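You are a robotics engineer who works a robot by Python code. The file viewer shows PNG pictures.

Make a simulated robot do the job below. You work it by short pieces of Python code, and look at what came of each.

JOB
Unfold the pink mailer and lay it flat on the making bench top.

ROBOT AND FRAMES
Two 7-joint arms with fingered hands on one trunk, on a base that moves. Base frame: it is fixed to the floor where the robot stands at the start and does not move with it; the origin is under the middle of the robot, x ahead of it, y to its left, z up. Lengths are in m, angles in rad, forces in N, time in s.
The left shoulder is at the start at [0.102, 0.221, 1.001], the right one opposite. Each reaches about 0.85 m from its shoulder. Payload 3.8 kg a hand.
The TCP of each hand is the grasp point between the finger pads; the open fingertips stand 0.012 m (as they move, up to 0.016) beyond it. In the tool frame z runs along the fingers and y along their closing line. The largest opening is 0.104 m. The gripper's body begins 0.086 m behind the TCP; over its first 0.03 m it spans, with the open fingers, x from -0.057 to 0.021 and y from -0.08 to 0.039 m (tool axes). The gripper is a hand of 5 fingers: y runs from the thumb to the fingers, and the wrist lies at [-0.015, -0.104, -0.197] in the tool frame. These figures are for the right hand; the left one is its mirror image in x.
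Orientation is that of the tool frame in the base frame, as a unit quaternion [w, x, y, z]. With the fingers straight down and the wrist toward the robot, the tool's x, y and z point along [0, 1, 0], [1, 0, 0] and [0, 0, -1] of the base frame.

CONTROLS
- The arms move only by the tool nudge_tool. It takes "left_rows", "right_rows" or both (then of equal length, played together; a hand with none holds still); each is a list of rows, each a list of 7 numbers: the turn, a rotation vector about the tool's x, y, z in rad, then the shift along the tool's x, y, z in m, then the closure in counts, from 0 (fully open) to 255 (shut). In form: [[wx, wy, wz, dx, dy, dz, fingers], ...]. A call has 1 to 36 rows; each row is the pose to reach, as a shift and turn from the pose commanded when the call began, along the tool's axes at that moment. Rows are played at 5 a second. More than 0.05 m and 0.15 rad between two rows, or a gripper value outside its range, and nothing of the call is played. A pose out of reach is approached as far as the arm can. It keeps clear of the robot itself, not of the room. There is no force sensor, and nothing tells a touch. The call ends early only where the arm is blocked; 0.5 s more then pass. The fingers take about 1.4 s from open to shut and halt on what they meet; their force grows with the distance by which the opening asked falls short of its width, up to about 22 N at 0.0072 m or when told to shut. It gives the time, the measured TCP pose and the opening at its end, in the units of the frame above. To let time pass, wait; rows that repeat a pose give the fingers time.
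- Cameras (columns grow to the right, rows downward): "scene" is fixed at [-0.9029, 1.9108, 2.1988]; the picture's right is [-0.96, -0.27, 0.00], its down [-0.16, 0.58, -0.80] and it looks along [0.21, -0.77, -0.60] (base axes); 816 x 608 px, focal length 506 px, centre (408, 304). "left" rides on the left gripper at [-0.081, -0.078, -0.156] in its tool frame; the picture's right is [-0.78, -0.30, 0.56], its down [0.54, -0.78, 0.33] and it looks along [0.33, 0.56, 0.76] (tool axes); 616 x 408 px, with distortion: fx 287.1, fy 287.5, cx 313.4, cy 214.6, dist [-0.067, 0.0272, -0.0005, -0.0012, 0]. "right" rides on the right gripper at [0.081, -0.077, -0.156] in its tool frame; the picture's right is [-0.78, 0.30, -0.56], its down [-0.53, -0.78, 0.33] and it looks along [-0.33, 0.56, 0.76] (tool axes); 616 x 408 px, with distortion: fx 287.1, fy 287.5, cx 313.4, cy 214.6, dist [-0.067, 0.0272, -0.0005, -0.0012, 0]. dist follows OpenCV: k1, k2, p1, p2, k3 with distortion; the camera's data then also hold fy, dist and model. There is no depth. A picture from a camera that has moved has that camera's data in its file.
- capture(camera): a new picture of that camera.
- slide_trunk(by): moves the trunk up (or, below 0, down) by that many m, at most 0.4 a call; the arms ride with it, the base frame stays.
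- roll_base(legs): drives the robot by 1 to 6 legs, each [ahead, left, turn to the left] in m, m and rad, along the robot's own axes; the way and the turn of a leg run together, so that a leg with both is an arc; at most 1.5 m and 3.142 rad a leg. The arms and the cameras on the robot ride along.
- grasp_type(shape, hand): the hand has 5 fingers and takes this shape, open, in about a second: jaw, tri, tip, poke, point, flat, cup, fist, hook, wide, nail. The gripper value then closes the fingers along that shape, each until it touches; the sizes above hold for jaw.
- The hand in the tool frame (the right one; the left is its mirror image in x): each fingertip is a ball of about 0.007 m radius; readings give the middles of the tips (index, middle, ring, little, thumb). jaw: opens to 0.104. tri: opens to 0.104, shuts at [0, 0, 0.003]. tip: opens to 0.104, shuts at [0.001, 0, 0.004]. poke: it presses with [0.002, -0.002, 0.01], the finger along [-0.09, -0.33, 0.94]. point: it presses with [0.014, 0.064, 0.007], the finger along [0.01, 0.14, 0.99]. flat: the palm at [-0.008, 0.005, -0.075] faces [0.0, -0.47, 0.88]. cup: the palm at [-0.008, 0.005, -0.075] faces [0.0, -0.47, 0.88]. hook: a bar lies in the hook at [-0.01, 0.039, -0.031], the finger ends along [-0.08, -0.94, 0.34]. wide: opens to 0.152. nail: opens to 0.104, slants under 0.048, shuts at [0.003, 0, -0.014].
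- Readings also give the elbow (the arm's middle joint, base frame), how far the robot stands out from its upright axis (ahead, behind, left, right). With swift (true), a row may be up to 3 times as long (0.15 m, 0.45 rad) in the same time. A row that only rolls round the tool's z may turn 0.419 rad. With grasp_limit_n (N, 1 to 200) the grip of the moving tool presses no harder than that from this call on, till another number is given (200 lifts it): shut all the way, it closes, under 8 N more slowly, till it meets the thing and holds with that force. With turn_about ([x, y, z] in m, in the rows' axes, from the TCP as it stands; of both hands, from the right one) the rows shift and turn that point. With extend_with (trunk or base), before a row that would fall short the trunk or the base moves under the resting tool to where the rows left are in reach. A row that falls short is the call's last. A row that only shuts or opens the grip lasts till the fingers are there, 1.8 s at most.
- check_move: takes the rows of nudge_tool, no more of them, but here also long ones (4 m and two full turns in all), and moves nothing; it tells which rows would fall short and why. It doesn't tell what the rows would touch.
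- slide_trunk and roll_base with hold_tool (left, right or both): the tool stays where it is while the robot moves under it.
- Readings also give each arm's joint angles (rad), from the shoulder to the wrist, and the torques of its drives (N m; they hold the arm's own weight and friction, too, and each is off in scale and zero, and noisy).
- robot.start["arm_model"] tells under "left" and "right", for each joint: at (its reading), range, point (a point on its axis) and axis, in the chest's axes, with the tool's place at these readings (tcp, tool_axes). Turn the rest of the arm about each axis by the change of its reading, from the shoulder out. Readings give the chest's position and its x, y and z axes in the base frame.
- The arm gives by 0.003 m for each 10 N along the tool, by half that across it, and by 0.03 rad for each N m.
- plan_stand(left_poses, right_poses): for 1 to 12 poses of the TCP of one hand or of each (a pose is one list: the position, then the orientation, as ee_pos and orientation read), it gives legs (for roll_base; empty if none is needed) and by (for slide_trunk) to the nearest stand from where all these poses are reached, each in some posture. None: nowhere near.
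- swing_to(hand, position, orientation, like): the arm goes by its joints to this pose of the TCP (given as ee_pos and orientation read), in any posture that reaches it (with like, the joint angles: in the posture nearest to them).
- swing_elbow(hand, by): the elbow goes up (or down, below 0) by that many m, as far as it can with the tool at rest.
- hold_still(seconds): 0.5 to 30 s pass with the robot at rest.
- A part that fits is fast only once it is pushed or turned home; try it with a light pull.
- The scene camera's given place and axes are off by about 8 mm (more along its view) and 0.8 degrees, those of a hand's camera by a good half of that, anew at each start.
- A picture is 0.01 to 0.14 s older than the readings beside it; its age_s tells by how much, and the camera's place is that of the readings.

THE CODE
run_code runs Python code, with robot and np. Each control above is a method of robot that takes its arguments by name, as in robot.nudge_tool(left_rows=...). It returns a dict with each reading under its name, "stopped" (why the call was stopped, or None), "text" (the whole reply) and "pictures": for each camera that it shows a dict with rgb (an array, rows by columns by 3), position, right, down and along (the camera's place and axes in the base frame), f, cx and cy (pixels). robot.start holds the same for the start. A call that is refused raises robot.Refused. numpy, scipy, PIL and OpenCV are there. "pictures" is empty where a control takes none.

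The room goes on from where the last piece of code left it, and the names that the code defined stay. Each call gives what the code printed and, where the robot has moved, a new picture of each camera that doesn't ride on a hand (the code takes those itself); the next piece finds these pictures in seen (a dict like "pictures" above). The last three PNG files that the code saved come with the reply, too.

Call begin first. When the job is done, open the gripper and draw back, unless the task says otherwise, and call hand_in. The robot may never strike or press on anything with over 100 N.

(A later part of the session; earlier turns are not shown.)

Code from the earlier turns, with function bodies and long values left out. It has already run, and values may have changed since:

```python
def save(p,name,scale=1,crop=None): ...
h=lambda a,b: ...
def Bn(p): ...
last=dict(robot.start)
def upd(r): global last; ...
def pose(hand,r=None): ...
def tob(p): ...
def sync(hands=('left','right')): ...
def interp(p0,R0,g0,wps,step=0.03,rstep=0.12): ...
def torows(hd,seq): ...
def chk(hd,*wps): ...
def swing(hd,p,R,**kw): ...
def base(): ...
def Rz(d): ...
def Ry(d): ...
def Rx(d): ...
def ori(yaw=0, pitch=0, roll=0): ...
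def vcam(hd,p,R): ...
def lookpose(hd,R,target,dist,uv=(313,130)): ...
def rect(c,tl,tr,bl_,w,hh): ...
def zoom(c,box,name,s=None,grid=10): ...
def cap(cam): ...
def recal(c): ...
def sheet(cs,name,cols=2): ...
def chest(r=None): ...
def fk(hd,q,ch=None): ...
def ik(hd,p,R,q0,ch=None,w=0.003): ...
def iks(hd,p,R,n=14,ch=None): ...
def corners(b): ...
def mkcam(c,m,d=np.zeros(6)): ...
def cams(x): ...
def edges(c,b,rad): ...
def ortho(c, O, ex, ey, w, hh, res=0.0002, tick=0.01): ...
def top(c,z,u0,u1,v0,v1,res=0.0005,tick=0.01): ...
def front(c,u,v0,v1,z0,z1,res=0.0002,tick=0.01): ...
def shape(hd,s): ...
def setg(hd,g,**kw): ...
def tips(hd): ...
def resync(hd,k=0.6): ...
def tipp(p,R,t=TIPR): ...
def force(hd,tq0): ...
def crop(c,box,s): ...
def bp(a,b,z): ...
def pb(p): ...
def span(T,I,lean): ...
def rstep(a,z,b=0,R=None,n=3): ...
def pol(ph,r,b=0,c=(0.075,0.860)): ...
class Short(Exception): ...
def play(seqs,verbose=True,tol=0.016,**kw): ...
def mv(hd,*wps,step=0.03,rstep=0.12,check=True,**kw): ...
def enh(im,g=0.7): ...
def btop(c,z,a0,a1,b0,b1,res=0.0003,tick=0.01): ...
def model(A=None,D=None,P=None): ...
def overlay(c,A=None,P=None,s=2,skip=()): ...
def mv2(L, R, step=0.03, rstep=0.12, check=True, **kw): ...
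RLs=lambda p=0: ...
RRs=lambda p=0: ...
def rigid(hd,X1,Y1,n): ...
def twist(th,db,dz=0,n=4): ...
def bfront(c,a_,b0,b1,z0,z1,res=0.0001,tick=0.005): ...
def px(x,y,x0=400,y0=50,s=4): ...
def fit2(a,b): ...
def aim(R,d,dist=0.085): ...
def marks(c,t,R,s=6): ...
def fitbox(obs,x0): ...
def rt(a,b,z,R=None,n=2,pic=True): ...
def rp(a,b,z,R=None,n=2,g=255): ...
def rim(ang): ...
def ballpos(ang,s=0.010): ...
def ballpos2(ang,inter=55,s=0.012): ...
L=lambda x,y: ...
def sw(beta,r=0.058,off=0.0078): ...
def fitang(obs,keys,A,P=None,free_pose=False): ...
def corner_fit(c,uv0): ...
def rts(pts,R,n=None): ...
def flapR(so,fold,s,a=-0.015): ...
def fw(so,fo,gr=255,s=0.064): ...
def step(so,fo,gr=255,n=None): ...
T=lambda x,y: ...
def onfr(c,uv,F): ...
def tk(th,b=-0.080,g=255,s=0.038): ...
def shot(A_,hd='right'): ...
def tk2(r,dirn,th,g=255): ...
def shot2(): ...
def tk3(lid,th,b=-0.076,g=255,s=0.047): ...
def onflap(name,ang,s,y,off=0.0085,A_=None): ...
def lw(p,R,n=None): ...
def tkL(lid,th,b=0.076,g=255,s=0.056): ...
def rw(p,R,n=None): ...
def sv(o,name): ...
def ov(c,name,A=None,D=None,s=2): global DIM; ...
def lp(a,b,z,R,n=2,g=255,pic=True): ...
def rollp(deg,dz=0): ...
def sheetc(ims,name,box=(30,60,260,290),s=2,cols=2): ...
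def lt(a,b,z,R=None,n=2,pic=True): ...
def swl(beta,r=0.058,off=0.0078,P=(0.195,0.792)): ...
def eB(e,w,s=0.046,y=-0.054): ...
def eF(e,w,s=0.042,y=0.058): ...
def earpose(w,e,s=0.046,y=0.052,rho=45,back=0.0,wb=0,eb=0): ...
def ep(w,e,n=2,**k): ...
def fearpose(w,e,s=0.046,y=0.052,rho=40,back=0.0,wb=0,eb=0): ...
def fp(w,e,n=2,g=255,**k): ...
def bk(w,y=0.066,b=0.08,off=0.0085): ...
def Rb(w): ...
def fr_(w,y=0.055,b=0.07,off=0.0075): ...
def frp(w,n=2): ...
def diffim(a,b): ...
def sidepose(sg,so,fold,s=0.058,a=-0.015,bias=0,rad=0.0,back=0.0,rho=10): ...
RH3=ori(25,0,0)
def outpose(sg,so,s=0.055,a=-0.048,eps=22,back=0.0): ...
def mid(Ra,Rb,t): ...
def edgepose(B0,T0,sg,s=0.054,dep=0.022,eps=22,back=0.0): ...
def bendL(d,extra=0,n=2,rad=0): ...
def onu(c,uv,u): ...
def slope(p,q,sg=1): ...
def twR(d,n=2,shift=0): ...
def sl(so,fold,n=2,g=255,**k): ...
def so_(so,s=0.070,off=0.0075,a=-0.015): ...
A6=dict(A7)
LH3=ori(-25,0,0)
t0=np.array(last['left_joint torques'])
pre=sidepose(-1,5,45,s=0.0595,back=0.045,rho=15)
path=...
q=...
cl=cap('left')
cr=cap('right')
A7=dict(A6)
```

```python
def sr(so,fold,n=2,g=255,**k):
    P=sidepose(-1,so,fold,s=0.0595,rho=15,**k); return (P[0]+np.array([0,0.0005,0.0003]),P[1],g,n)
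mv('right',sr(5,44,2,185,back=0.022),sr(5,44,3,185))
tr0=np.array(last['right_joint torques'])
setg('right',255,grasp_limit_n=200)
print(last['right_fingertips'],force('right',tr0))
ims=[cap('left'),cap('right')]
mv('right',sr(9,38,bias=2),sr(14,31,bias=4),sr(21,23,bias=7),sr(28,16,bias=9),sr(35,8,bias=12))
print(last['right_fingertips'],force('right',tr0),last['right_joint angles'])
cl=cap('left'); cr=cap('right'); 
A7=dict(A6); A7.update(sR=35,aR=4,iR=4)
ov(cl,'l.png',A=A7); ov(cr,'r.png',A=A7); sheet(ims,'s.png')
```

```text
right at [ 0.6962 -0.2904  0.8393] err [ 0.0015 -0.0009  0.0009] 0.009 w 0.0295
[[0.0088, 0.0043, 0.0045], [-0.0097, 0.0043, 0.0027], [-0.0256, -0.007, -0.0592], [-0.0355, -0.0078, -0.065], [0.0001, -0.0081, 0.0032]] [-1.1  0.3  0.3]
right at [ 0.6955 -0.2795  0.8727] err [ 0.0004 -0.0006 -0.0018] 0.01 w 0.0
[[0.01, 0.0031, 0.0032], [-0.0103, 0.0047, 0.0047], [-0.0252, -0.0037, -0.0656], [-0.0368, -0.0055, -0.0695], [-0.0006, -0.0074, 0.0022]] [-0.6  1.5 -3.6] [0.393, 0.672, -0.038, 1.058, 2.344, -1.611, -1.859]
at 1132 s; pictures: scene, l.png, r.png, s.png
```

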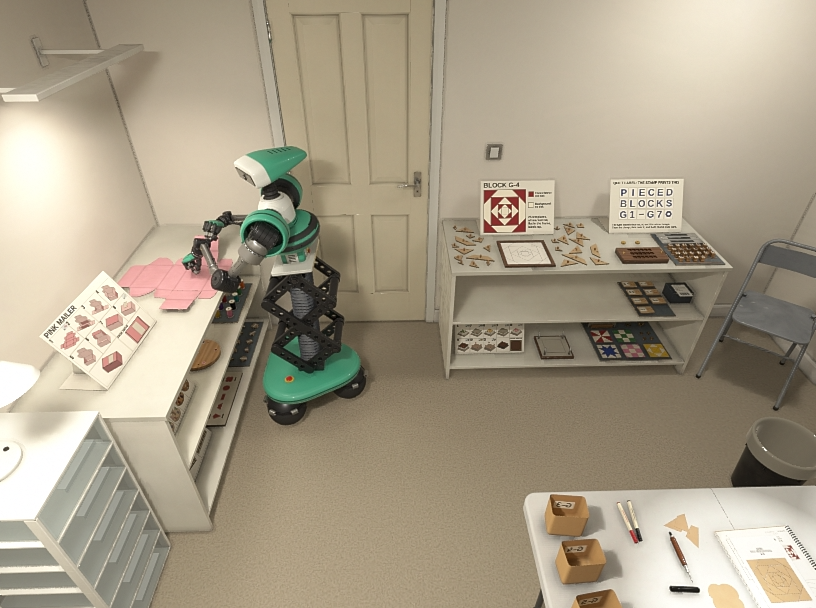

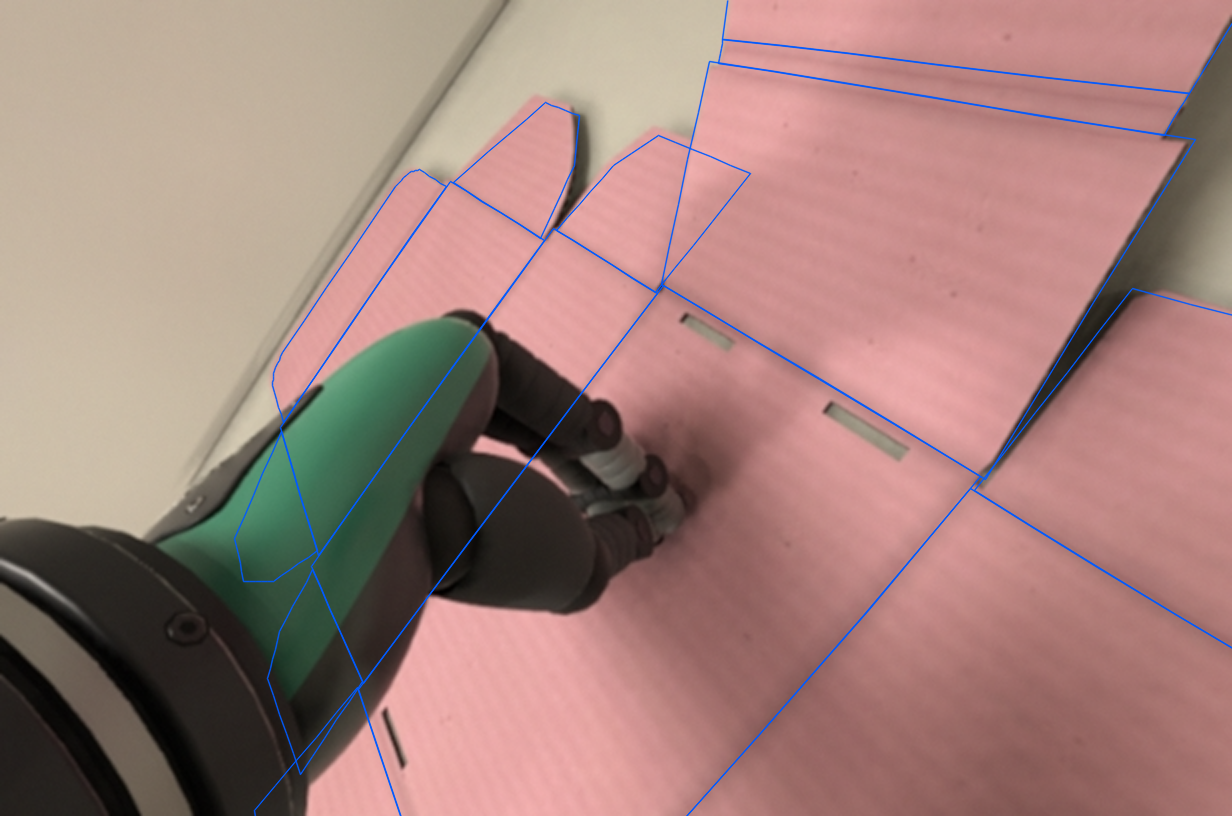

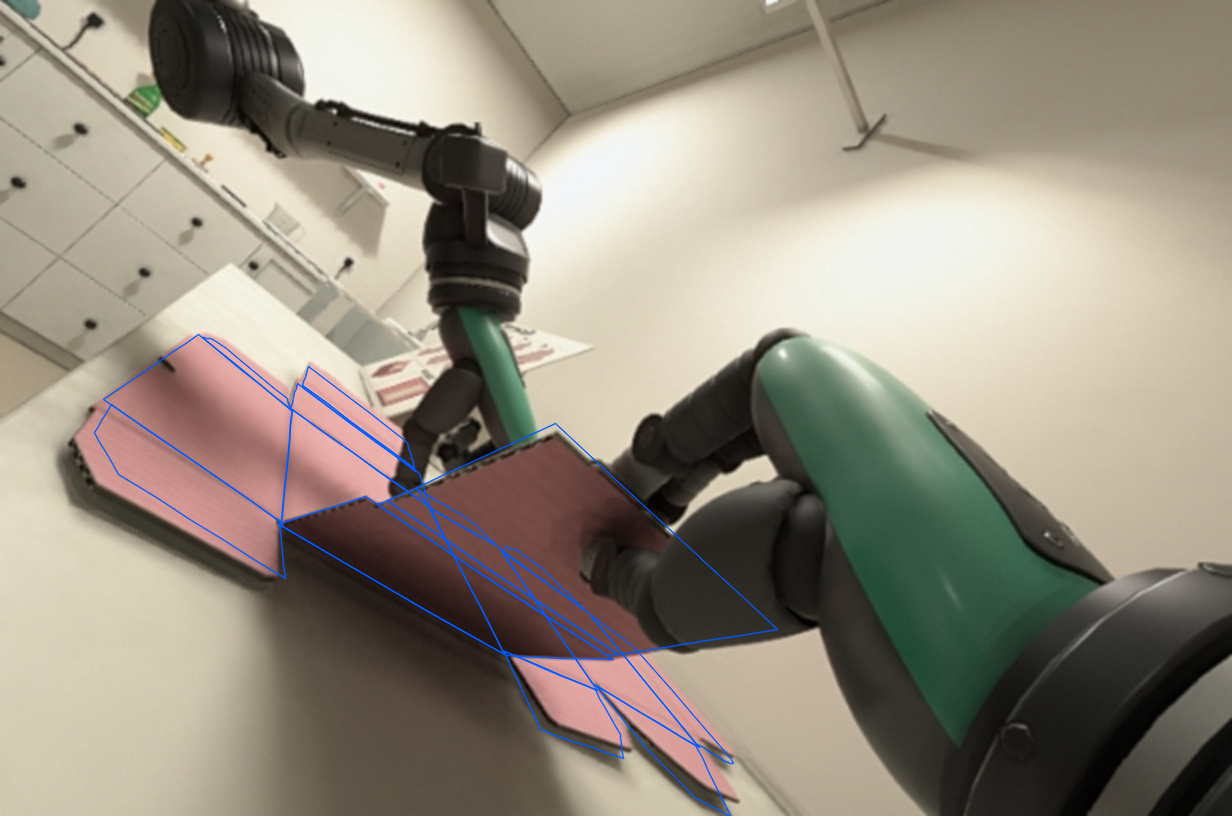

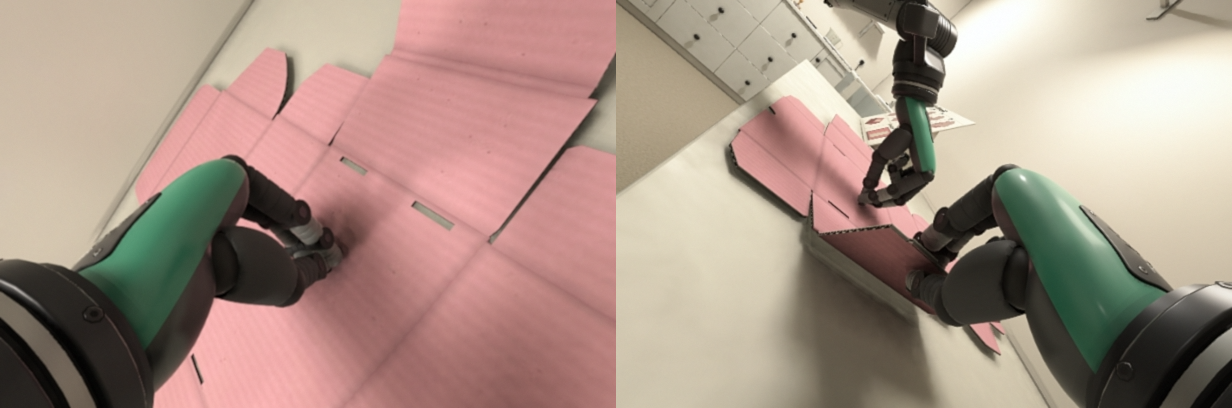

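```python
mv('right',sr(42,0,bias=15,rad=0.0015),sr(47,-7,bias=16,rad=0.0015),sr(53,-15,bias=15,rad=0.001))
c1=cap('right')
mv('right',sr(58,-21,bias=15,rad=0.0003),sr(61,-25,bias=14))
print(last['right_fingertips'],force('right',tr0),last['right_joint angles'])
cl=cap('left'); cr=cap('right'); 
A7=dict(A6); A7.update(sR=60,aR=-2,iR=-20)
ov(cl,'l.png',A=A7); ov(cr,'r.png',A=A7);
```

```text
right at [ 0.6977 -0.2662  0.8888] err [ 0.0018 -0.0012 -0.0011] 0.011 w 0.0
right at [ 0.698  -0.2575  0.8936] err [ 0.0017 -0.0016 -0.0003] 0.006 w 0.0
[[0.009, 0.0026, 0.0047], [-0.0093, 0.0052, 0.0034], [-0.0252, -0.0037, -0.0656], [-0.0368, -0.0055, -0.0695], [0.0008, -0.0073, 0.0038]] [-0.1 -5.8  0.4] [0.386, 0.597, -0.005, 1.065, 2.417, -1.625, -1.824]
at 1134 s; pictures: scene, l.png, r.png
```

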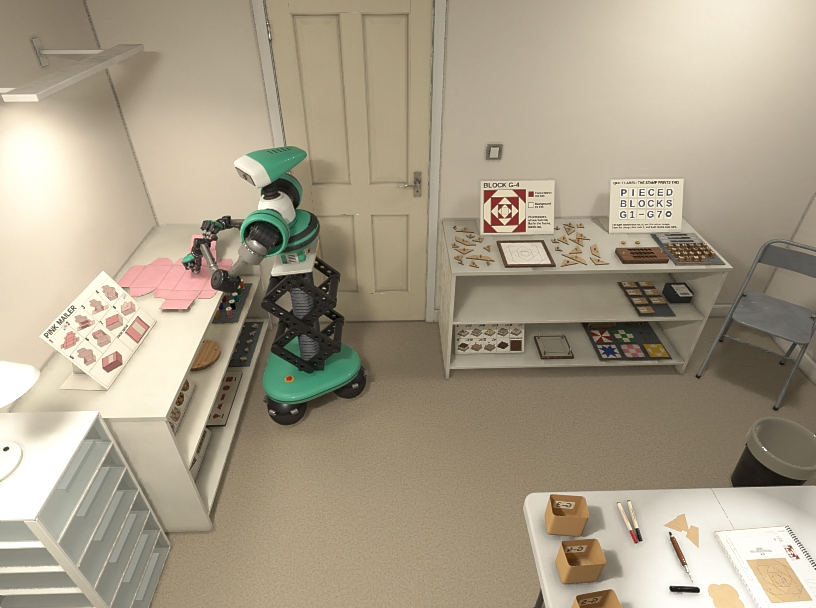

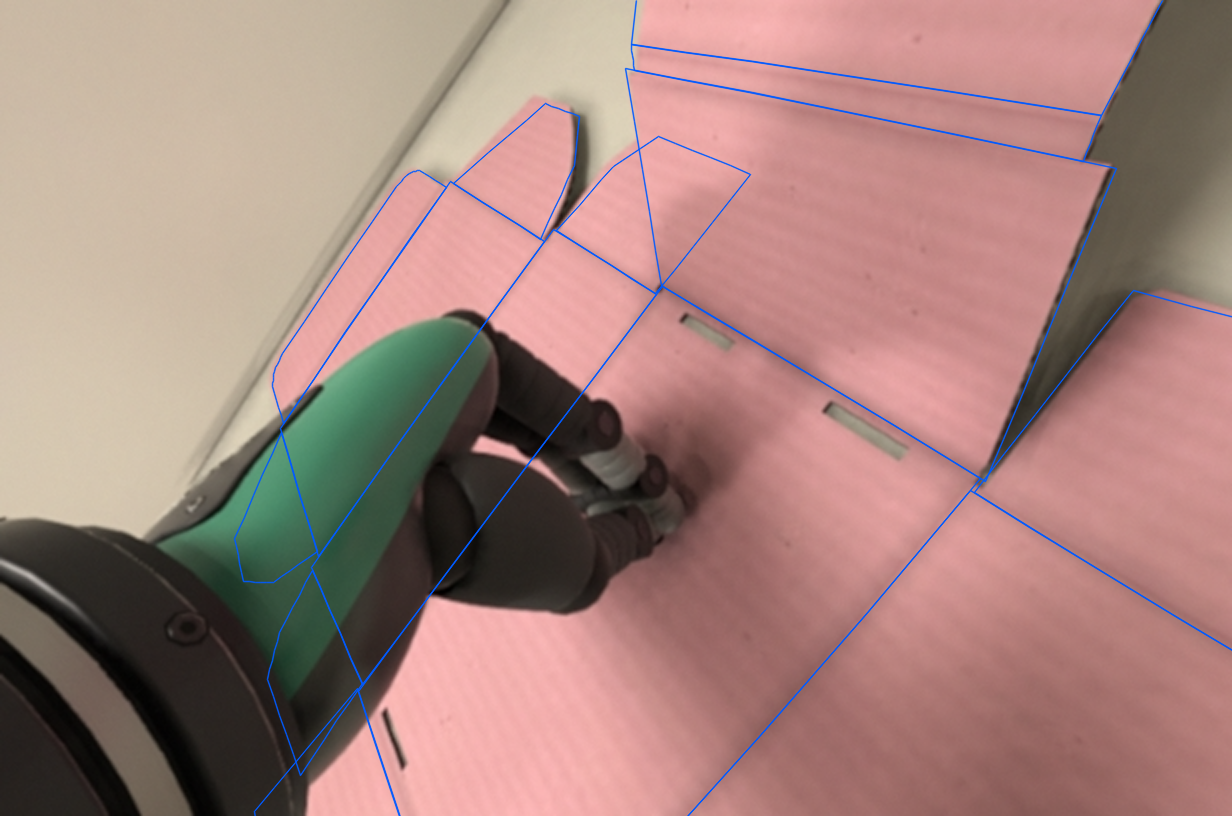

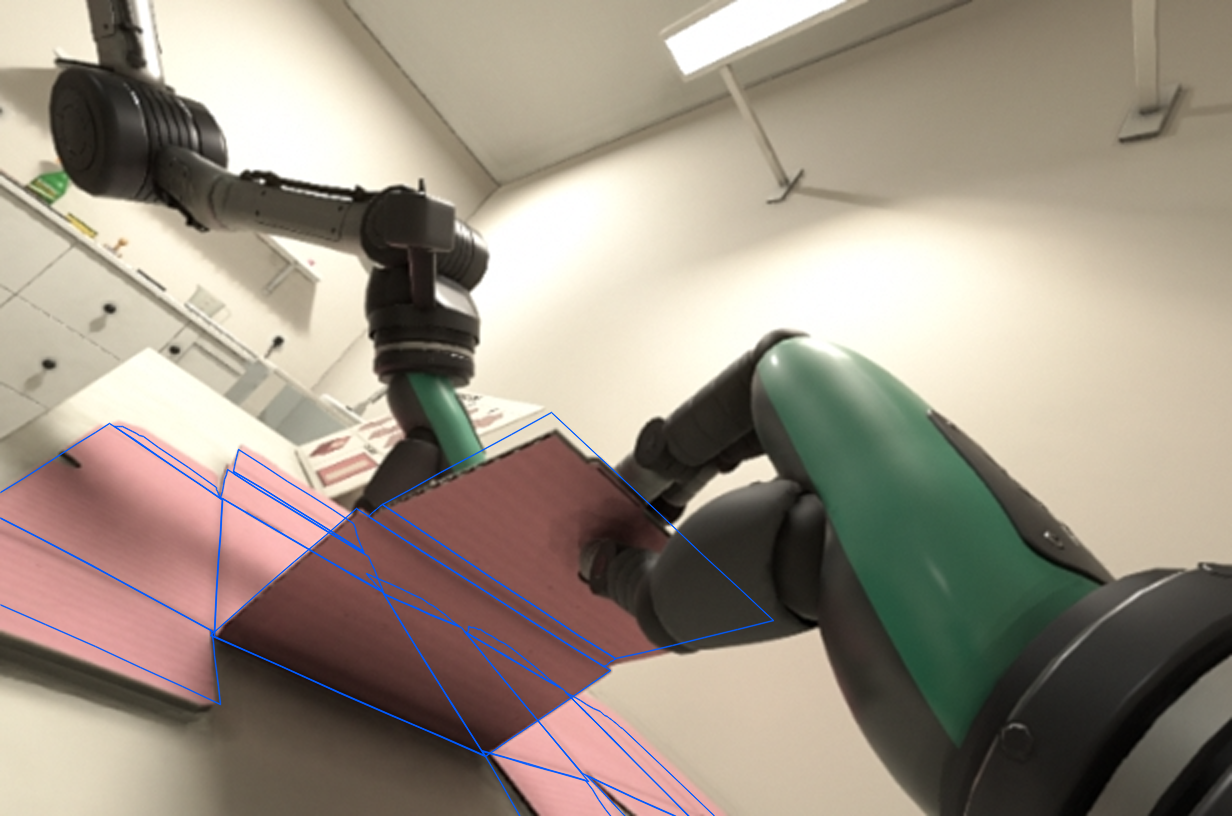

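```python
save(cr,'r.png',14,(150,225,230,285)); save(cl,'l.png',10,(510,20,600,110))
```

```text
at 1134 s; pictures: r.png, l.png
```

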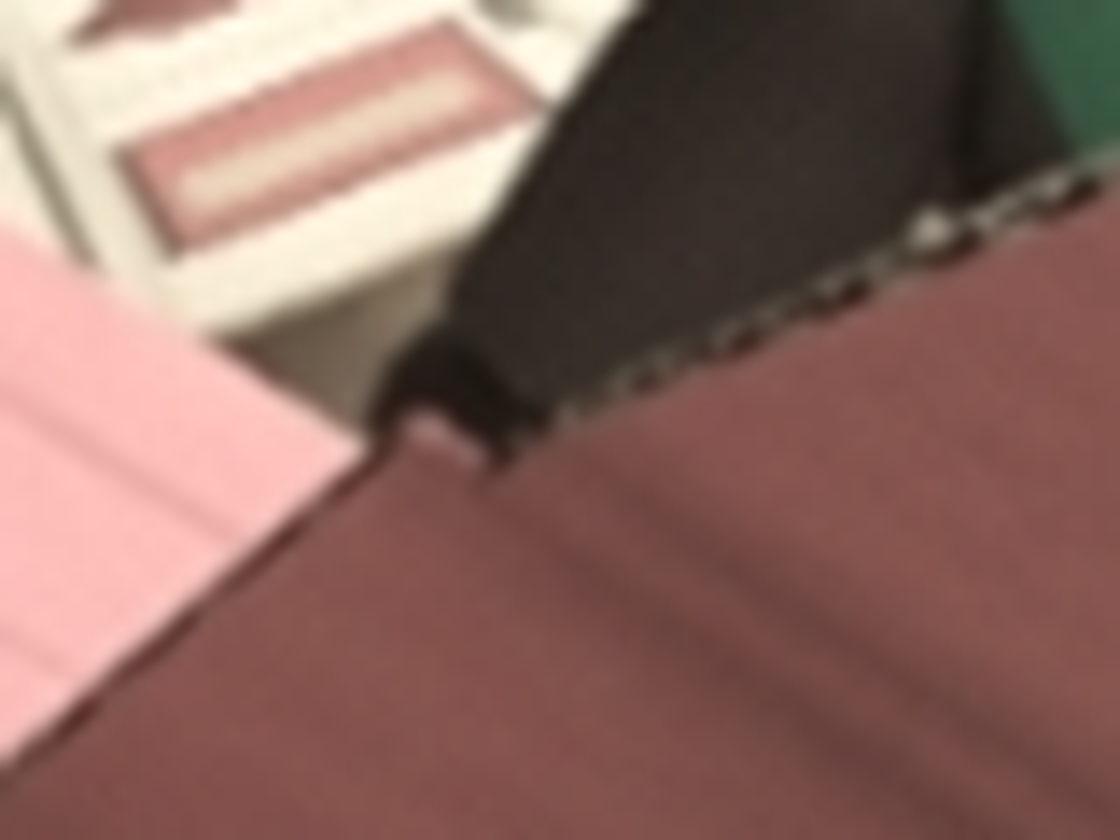

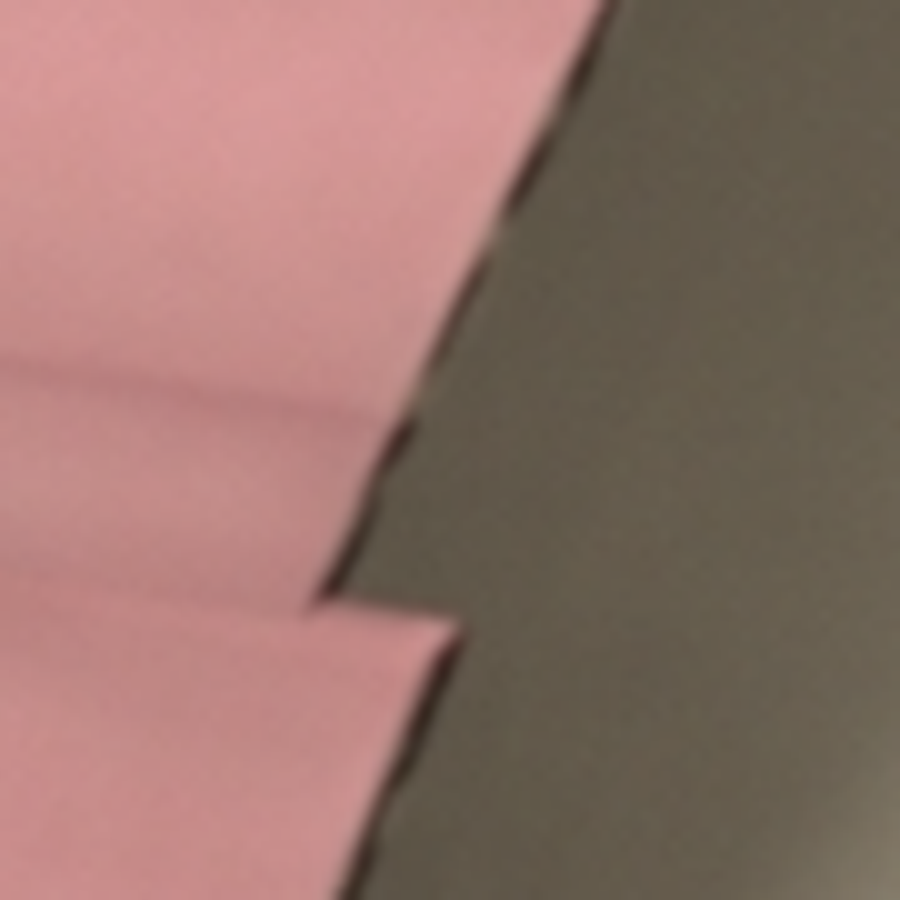

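```python
mv('right',sr(66,-31,bias=13),sr(71,-37,bias=12))
print(last['right_fingertips'],force('right',tr0),last['right_joint angles'])
cl=cap('left'); cr=cap('right'); 
A7=dict(A6); A7.update(sR=70,aR=-18,iR=-18)
ov(cl,'l.png',A=A7); ov(cr,'r.png',A=A7); save(cr,'r2.png',14,(140,230,220,290))
```

```text
right at [ 0.698  -0.2471  0.898 ] err [ 0.0011 -0.0032 -0.0002] 0.006 w 0.0
[[0.0133, 0.0033, 0.0041], [-0.0087, 0.004, 0.0037], [-0.0252, -0.0037, -0.0656], [-0.0368, -0.0055, -0.0695], [0.0008, -0.0073, 0.0038]] [ 3.9 -7.7  2.2] [0.363, 0.586, 0.0, 1.121, 2.414, -1.587, -1.808]
at 1136 s; pictures: scene, l.png, r.png, r2.png
```

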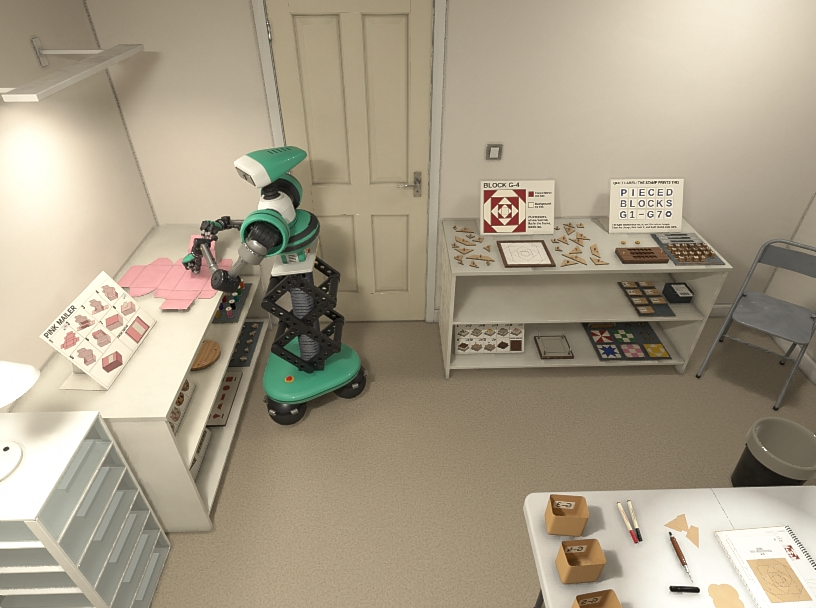

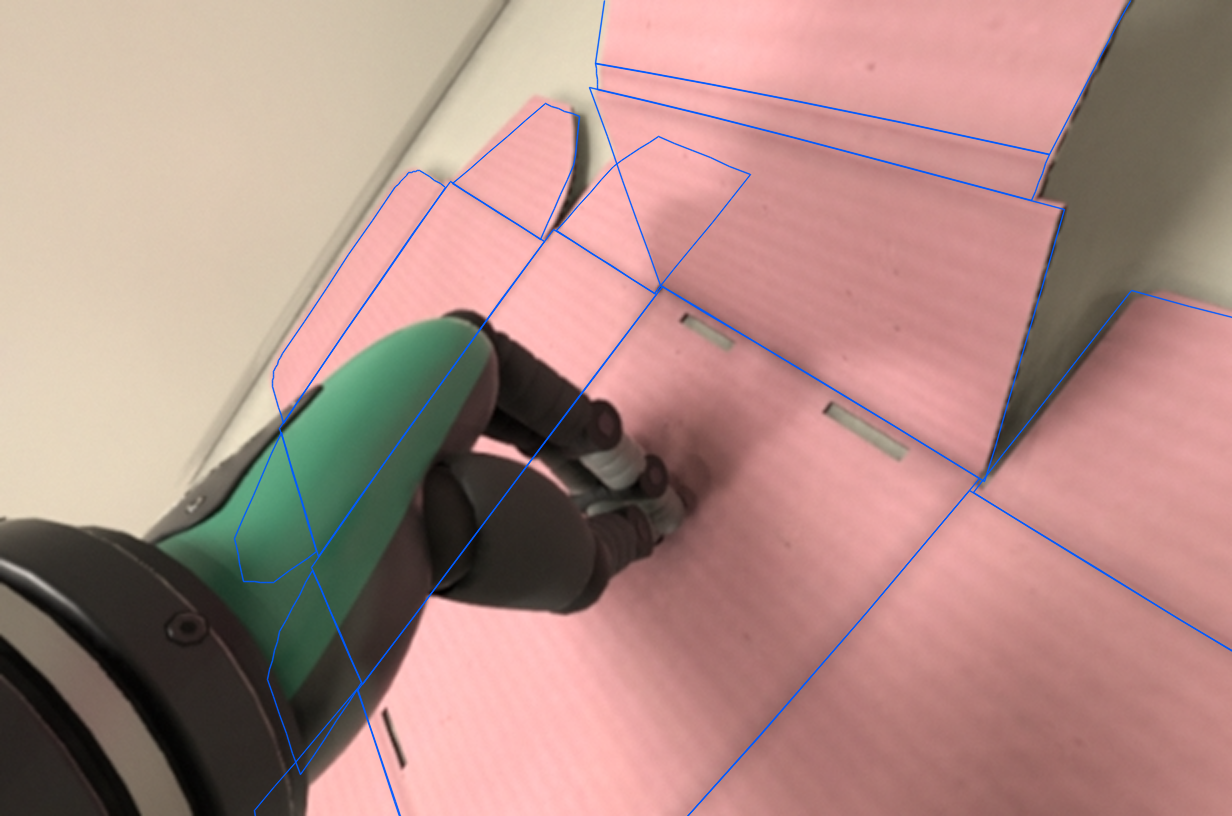

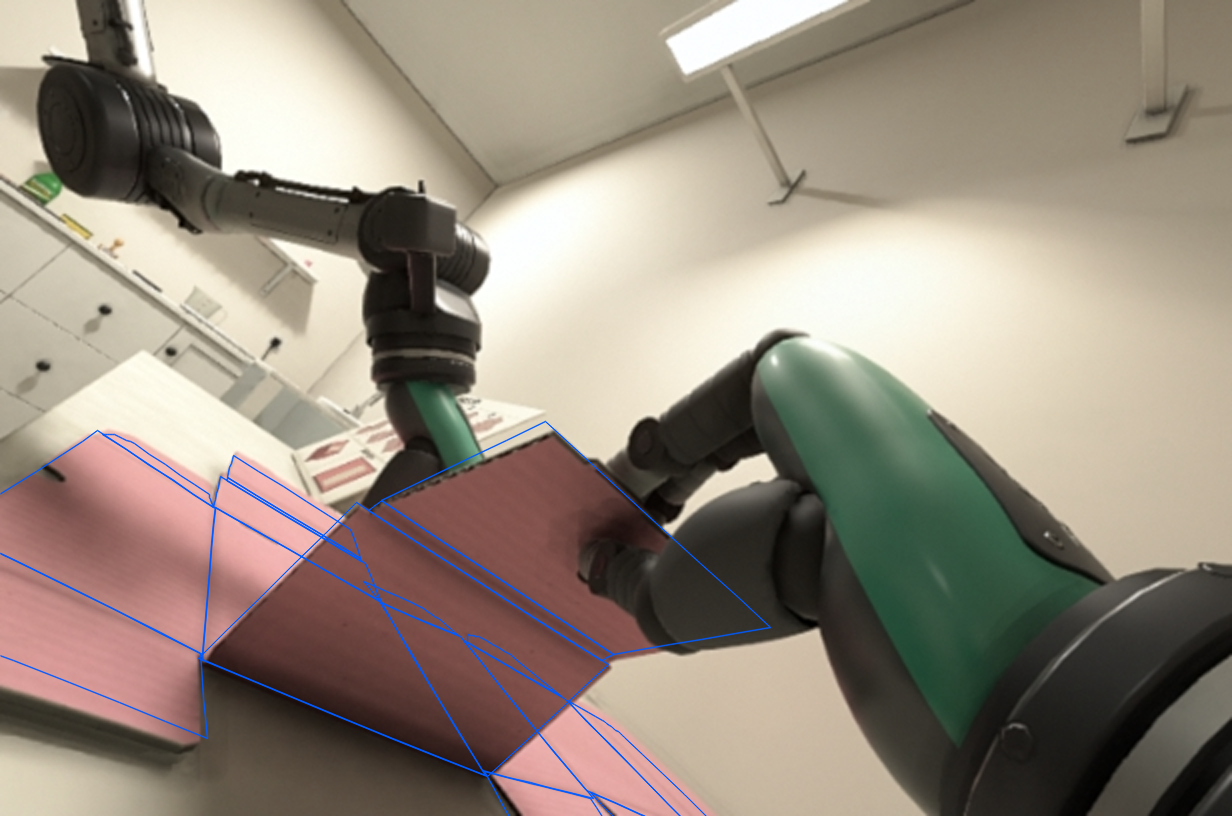

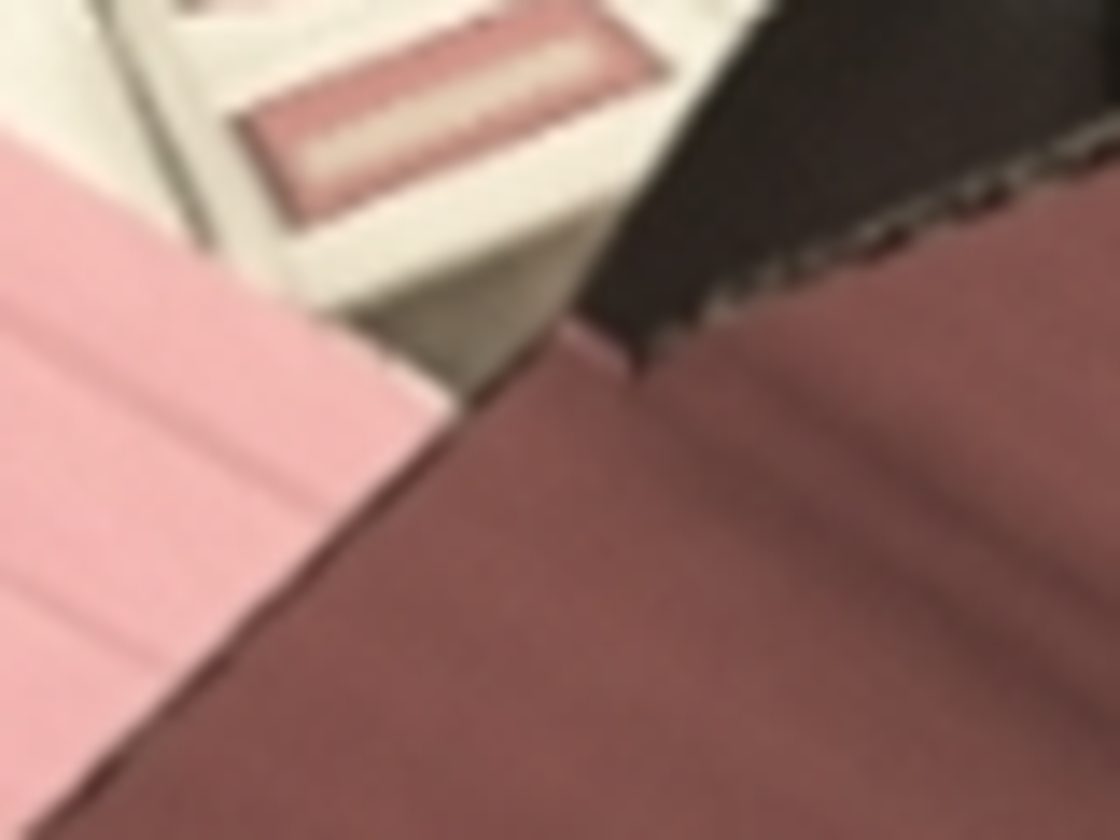

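```python
mv('right',sr(65,-29,bias=9),sr(58,-20,bias=5),sr(50,-11,bias=2),sr(43,-5,bias=0),sr(37,-2,bias=0))
mv('right',sr(37,-2,4,185),sr(37,-2,2,185,back=0.018),sr(37,-2,2,185,back=0.036))
c0=cap('right'); cl=cap('left')
A7=dict(A6); A7.update(sR=35,aR=0,iR=0)
ov(cl,'l.png',A=A7); ov(c0,'r.png',A=A7); print(fk('right',np.array(last['right_joint angles']))[2][5])
```

```text
right at [ 0.6962 -0.2826  0.8696] err [ 0.0012  0.0001 -0.0004] 0.006 w 0.0
right at [ 0.6849 -0.3106  0.8896] err [ 0.0006  0.0001 -0.0003] 0.007 w 0.0291
[ 0.6374 -0.5285  0.9163]
at 1141 s; pictures: scene, l.png, r.png
```

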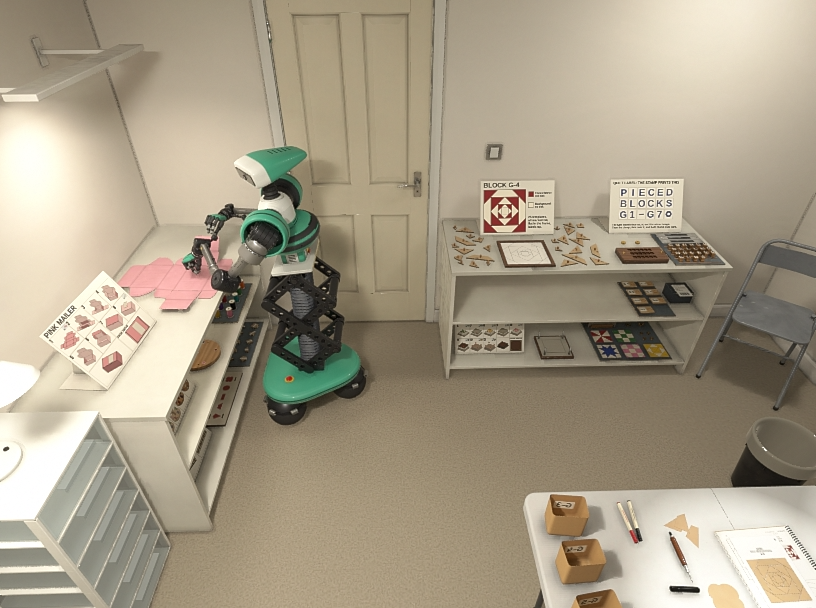

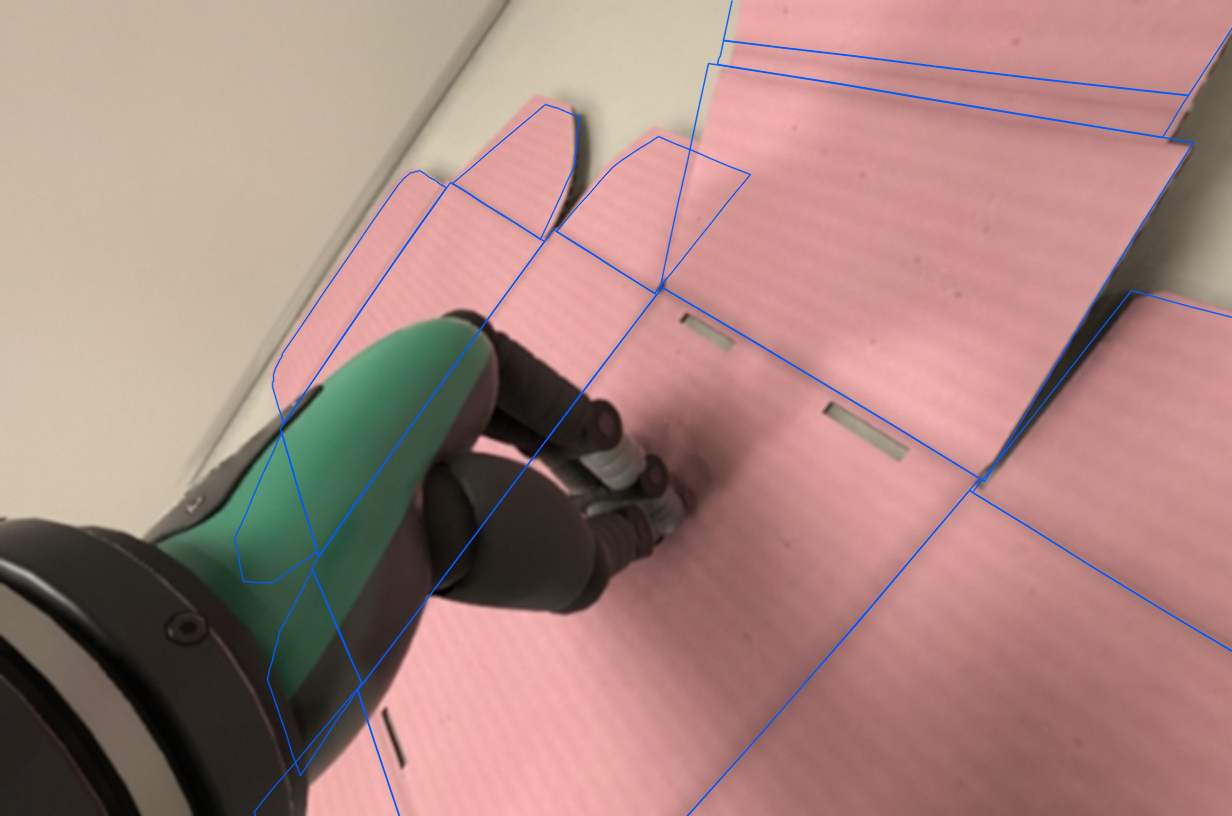

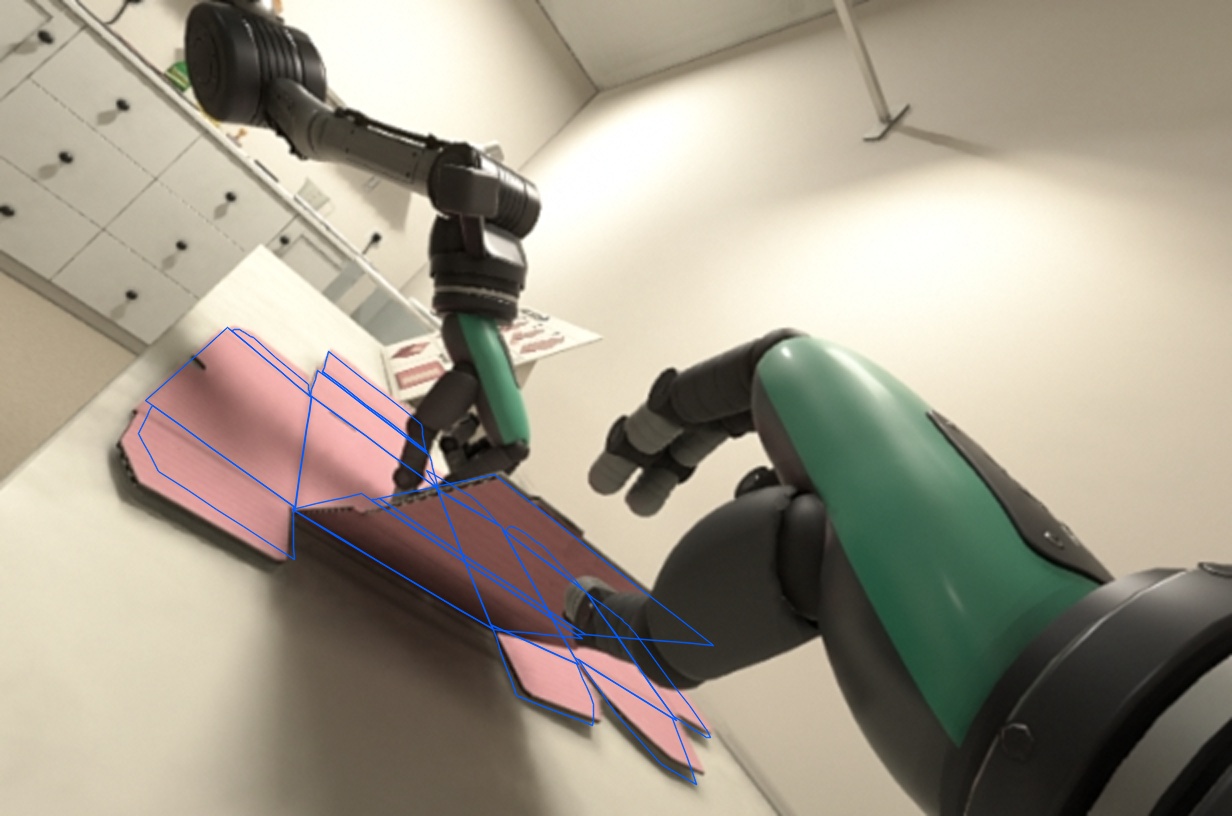

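```python
obs=[(c0,h(364,508),'sR',1),(c0,h(498,474),'iR',1),(cl,h(1195,146),'sR',1),(cl,h(718,66),'sR',2)]
res=fitang(obs,['sR','aR'],dict(A7))
o=overlay(c0,A7,s=8); sv(o[150*8:240*8,130*8:240*8],'r.png'); save(c0,'r2.png',8,(130,150,240,240))
```

```text
{'sR': np.float64(31.7), 'aR': np.float64(6.7)} [] [-5.  -3.1 -1.9 -0.9  1.3 -0.7 -0.7 -0.5]
at 1141 s; pictures: r.png, r2.png
```

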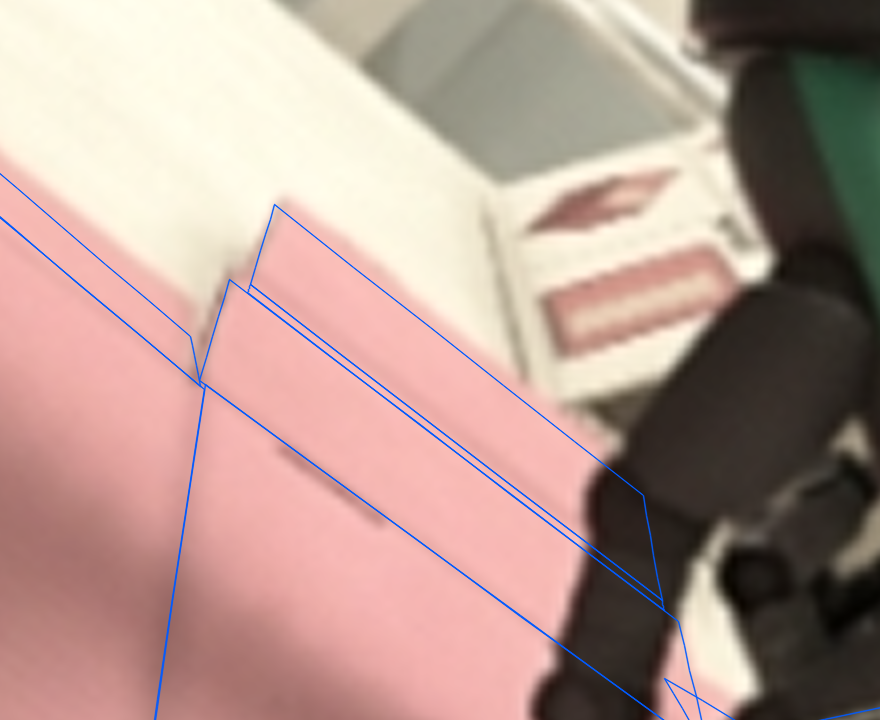

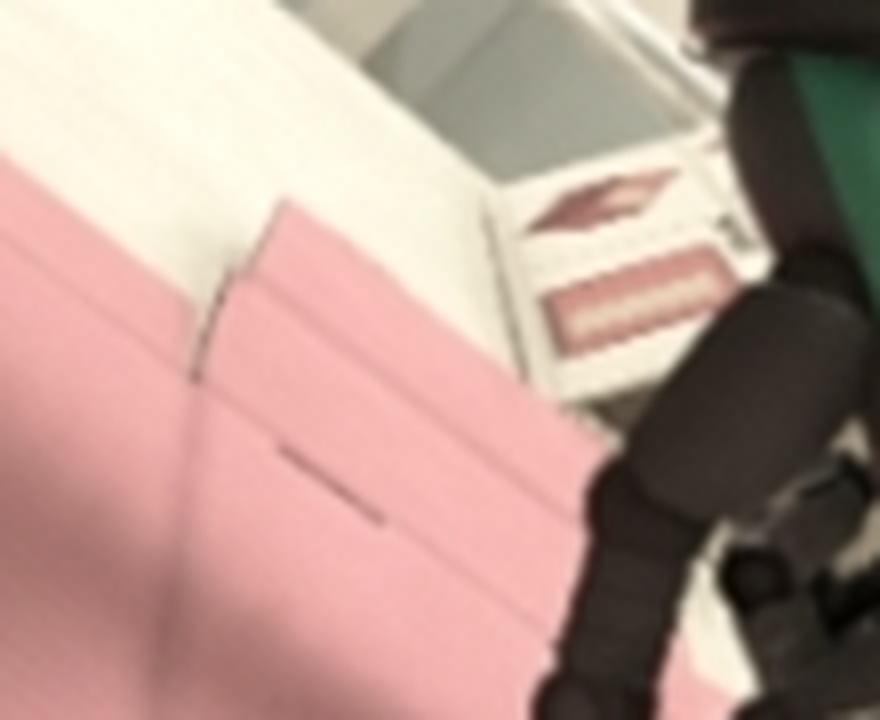

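```python
mv('right',sr(32,6,2,185,back=0.02),sr(32,6,3,185))
setg('right',255,grasp_limit_n=200)
mv('right',sr(37,3,bias=8),sr(42,0,bias=14,rad=0.001),sr(47,-7,bias=14,rad=0.001),sr(53,-15,bias=13,rad=0.0005),sr(60,-24,bias=13),sr(67,-32,bias=13),sr(73,-39,bias=12),sr(79,-46,bias=12))
print(last['right_fingertips'],last['right_joint angles'])
cl=cap('left'); cr=cap('right'); 
A7=dict(A6); A7.update(sR=78,aR=-22,iR=-22)
ov(cl,'l.png',A=A7); ov(cr,'r.png',A=A7);
```

```text
right at [ 0.6952 -0.2857  0.8664] err [ 0.0003 -0.0007 -0.0002] 0.008 w 0.0291
right at [ 0.6982 -0.235   0.899 ] err [ 0.0009 -0.0018 -0.0015] 0.007 w 0.0
[[0.008, 0.0039, 0.0053], [-0.0112, 0.0058, 0.0027], [-0.025, -0.0039, -0.0664], [-0.0365, -0.0059, -0.0713], [-0.001, -0.007, 0.0025]] [0.347, 0.571, -0.005, 1.152, 2.426, -1.56, -1.808]
at 1148 s; pictures: scene, l.png, r.png
```

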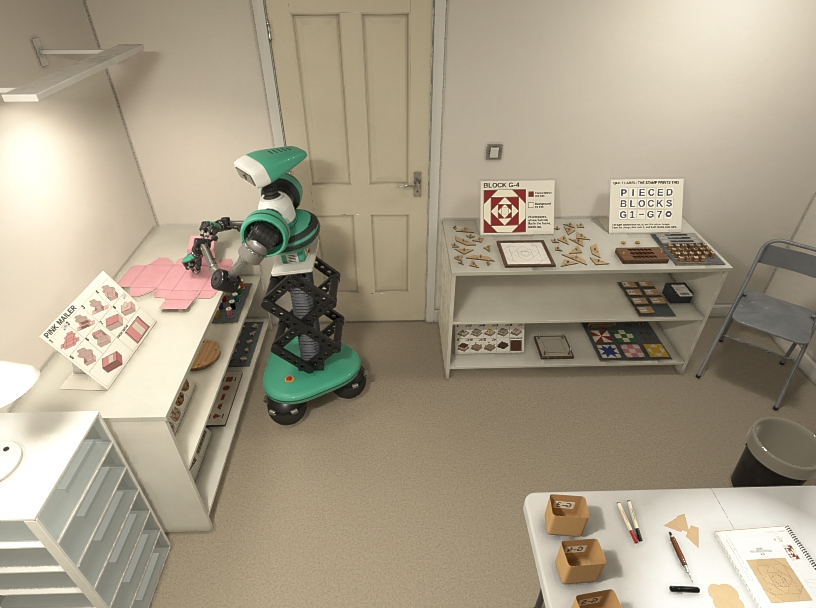

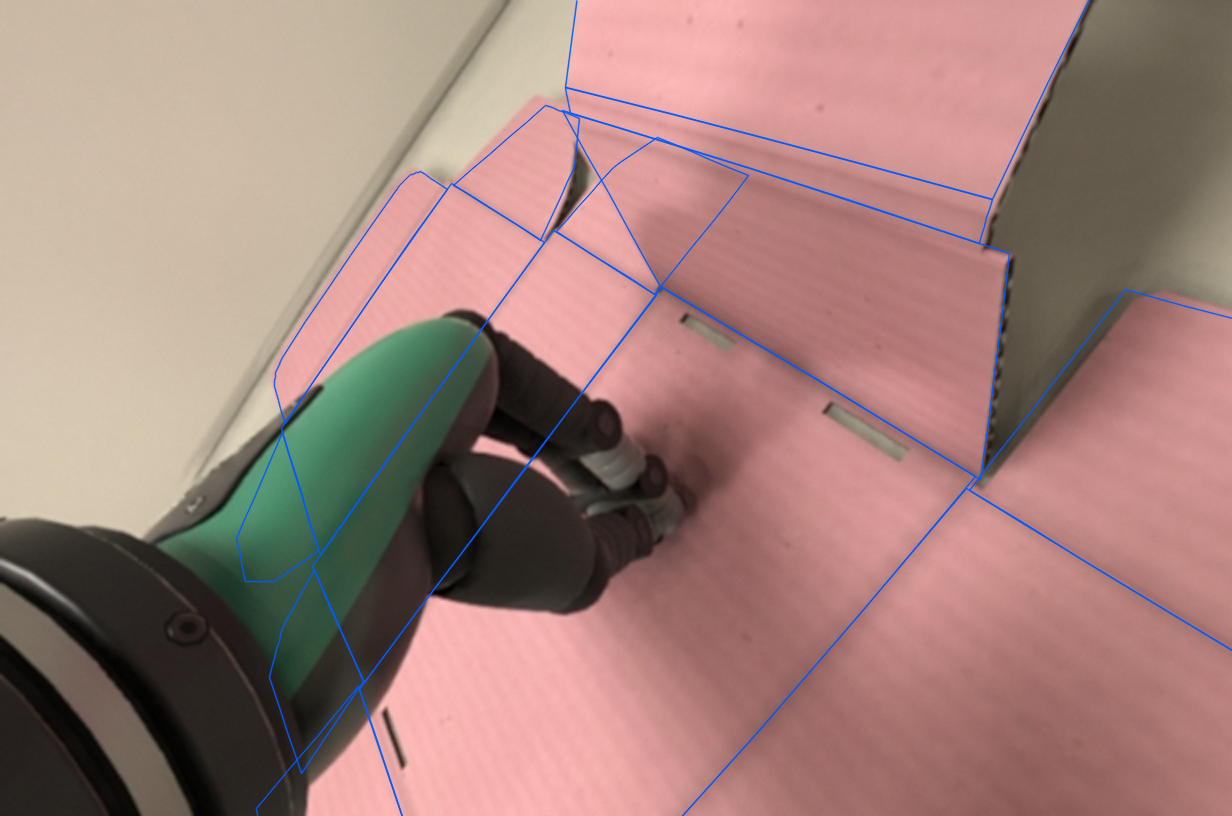

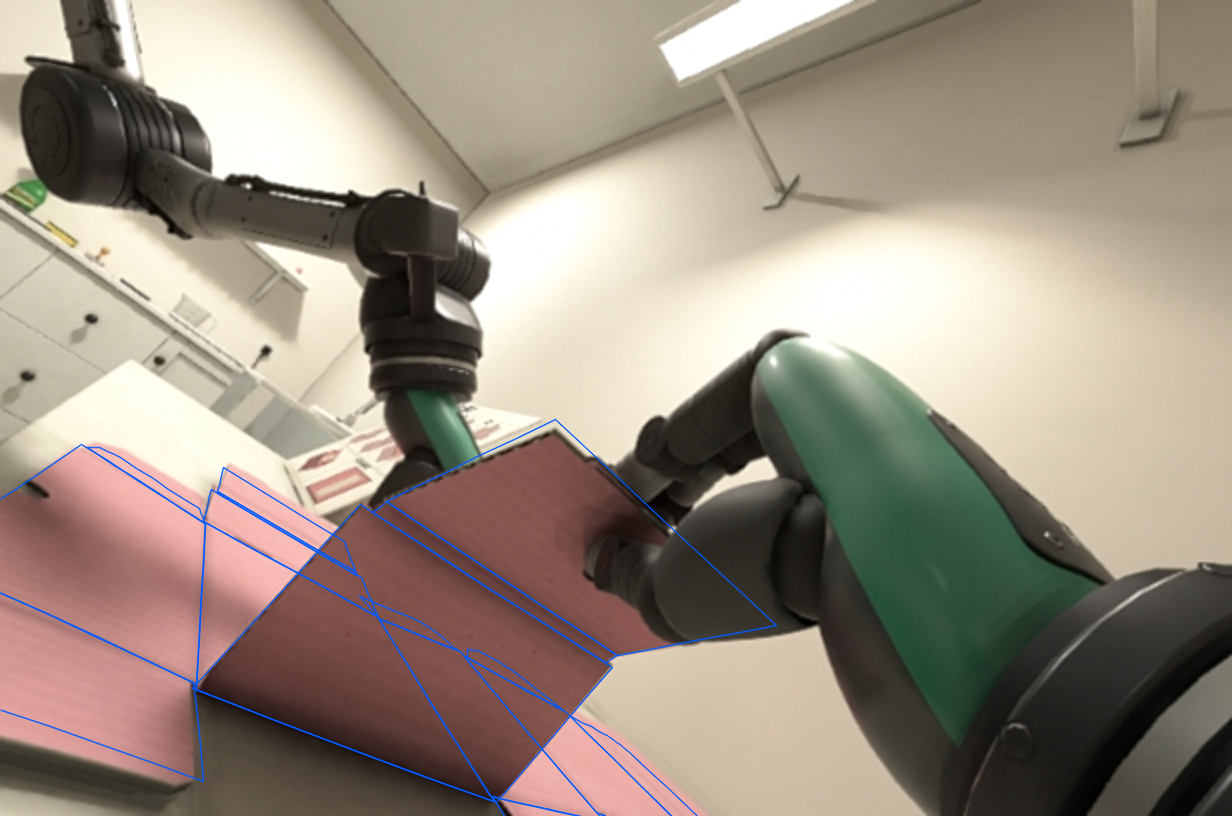

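```python
mv('right',sr(73,-39,bias=9),sr(66,-31,bias=6),sr(58,-22,bias=3),sr(51,-14,bias=1),sr(45,-9,bias=0),sr(40,-6,bias=0))
mv('right',sr(40,-6,4,185),sr(40,-6,2,185,back=0.018),sr(40,-6,2,185,back=0.035))
c0=cap('right'); cl=cap('left')
A7=dict(A6); A7.update(sR=35,aR=0,iR=0)
ov(cl,'l.png',A=A7); ov(c0,'r.png',A=A7); print(fk('right',np.array(last['right_joint angles']))[2][5])
```

```text
right at [ 0.696  -0.2827  0.8735] err [ 0.0009 -0.0021  0.001 ] 0.008 w 0.0
right at [ 0.6845 -0.309   0.8905] err [-0.0002 -0.0008 -0.0009] 0.01 w 0.0292
[ 0.6372 -0.526   0.9149]
at 1154 s; pictures: scene, l.png, r.png
```

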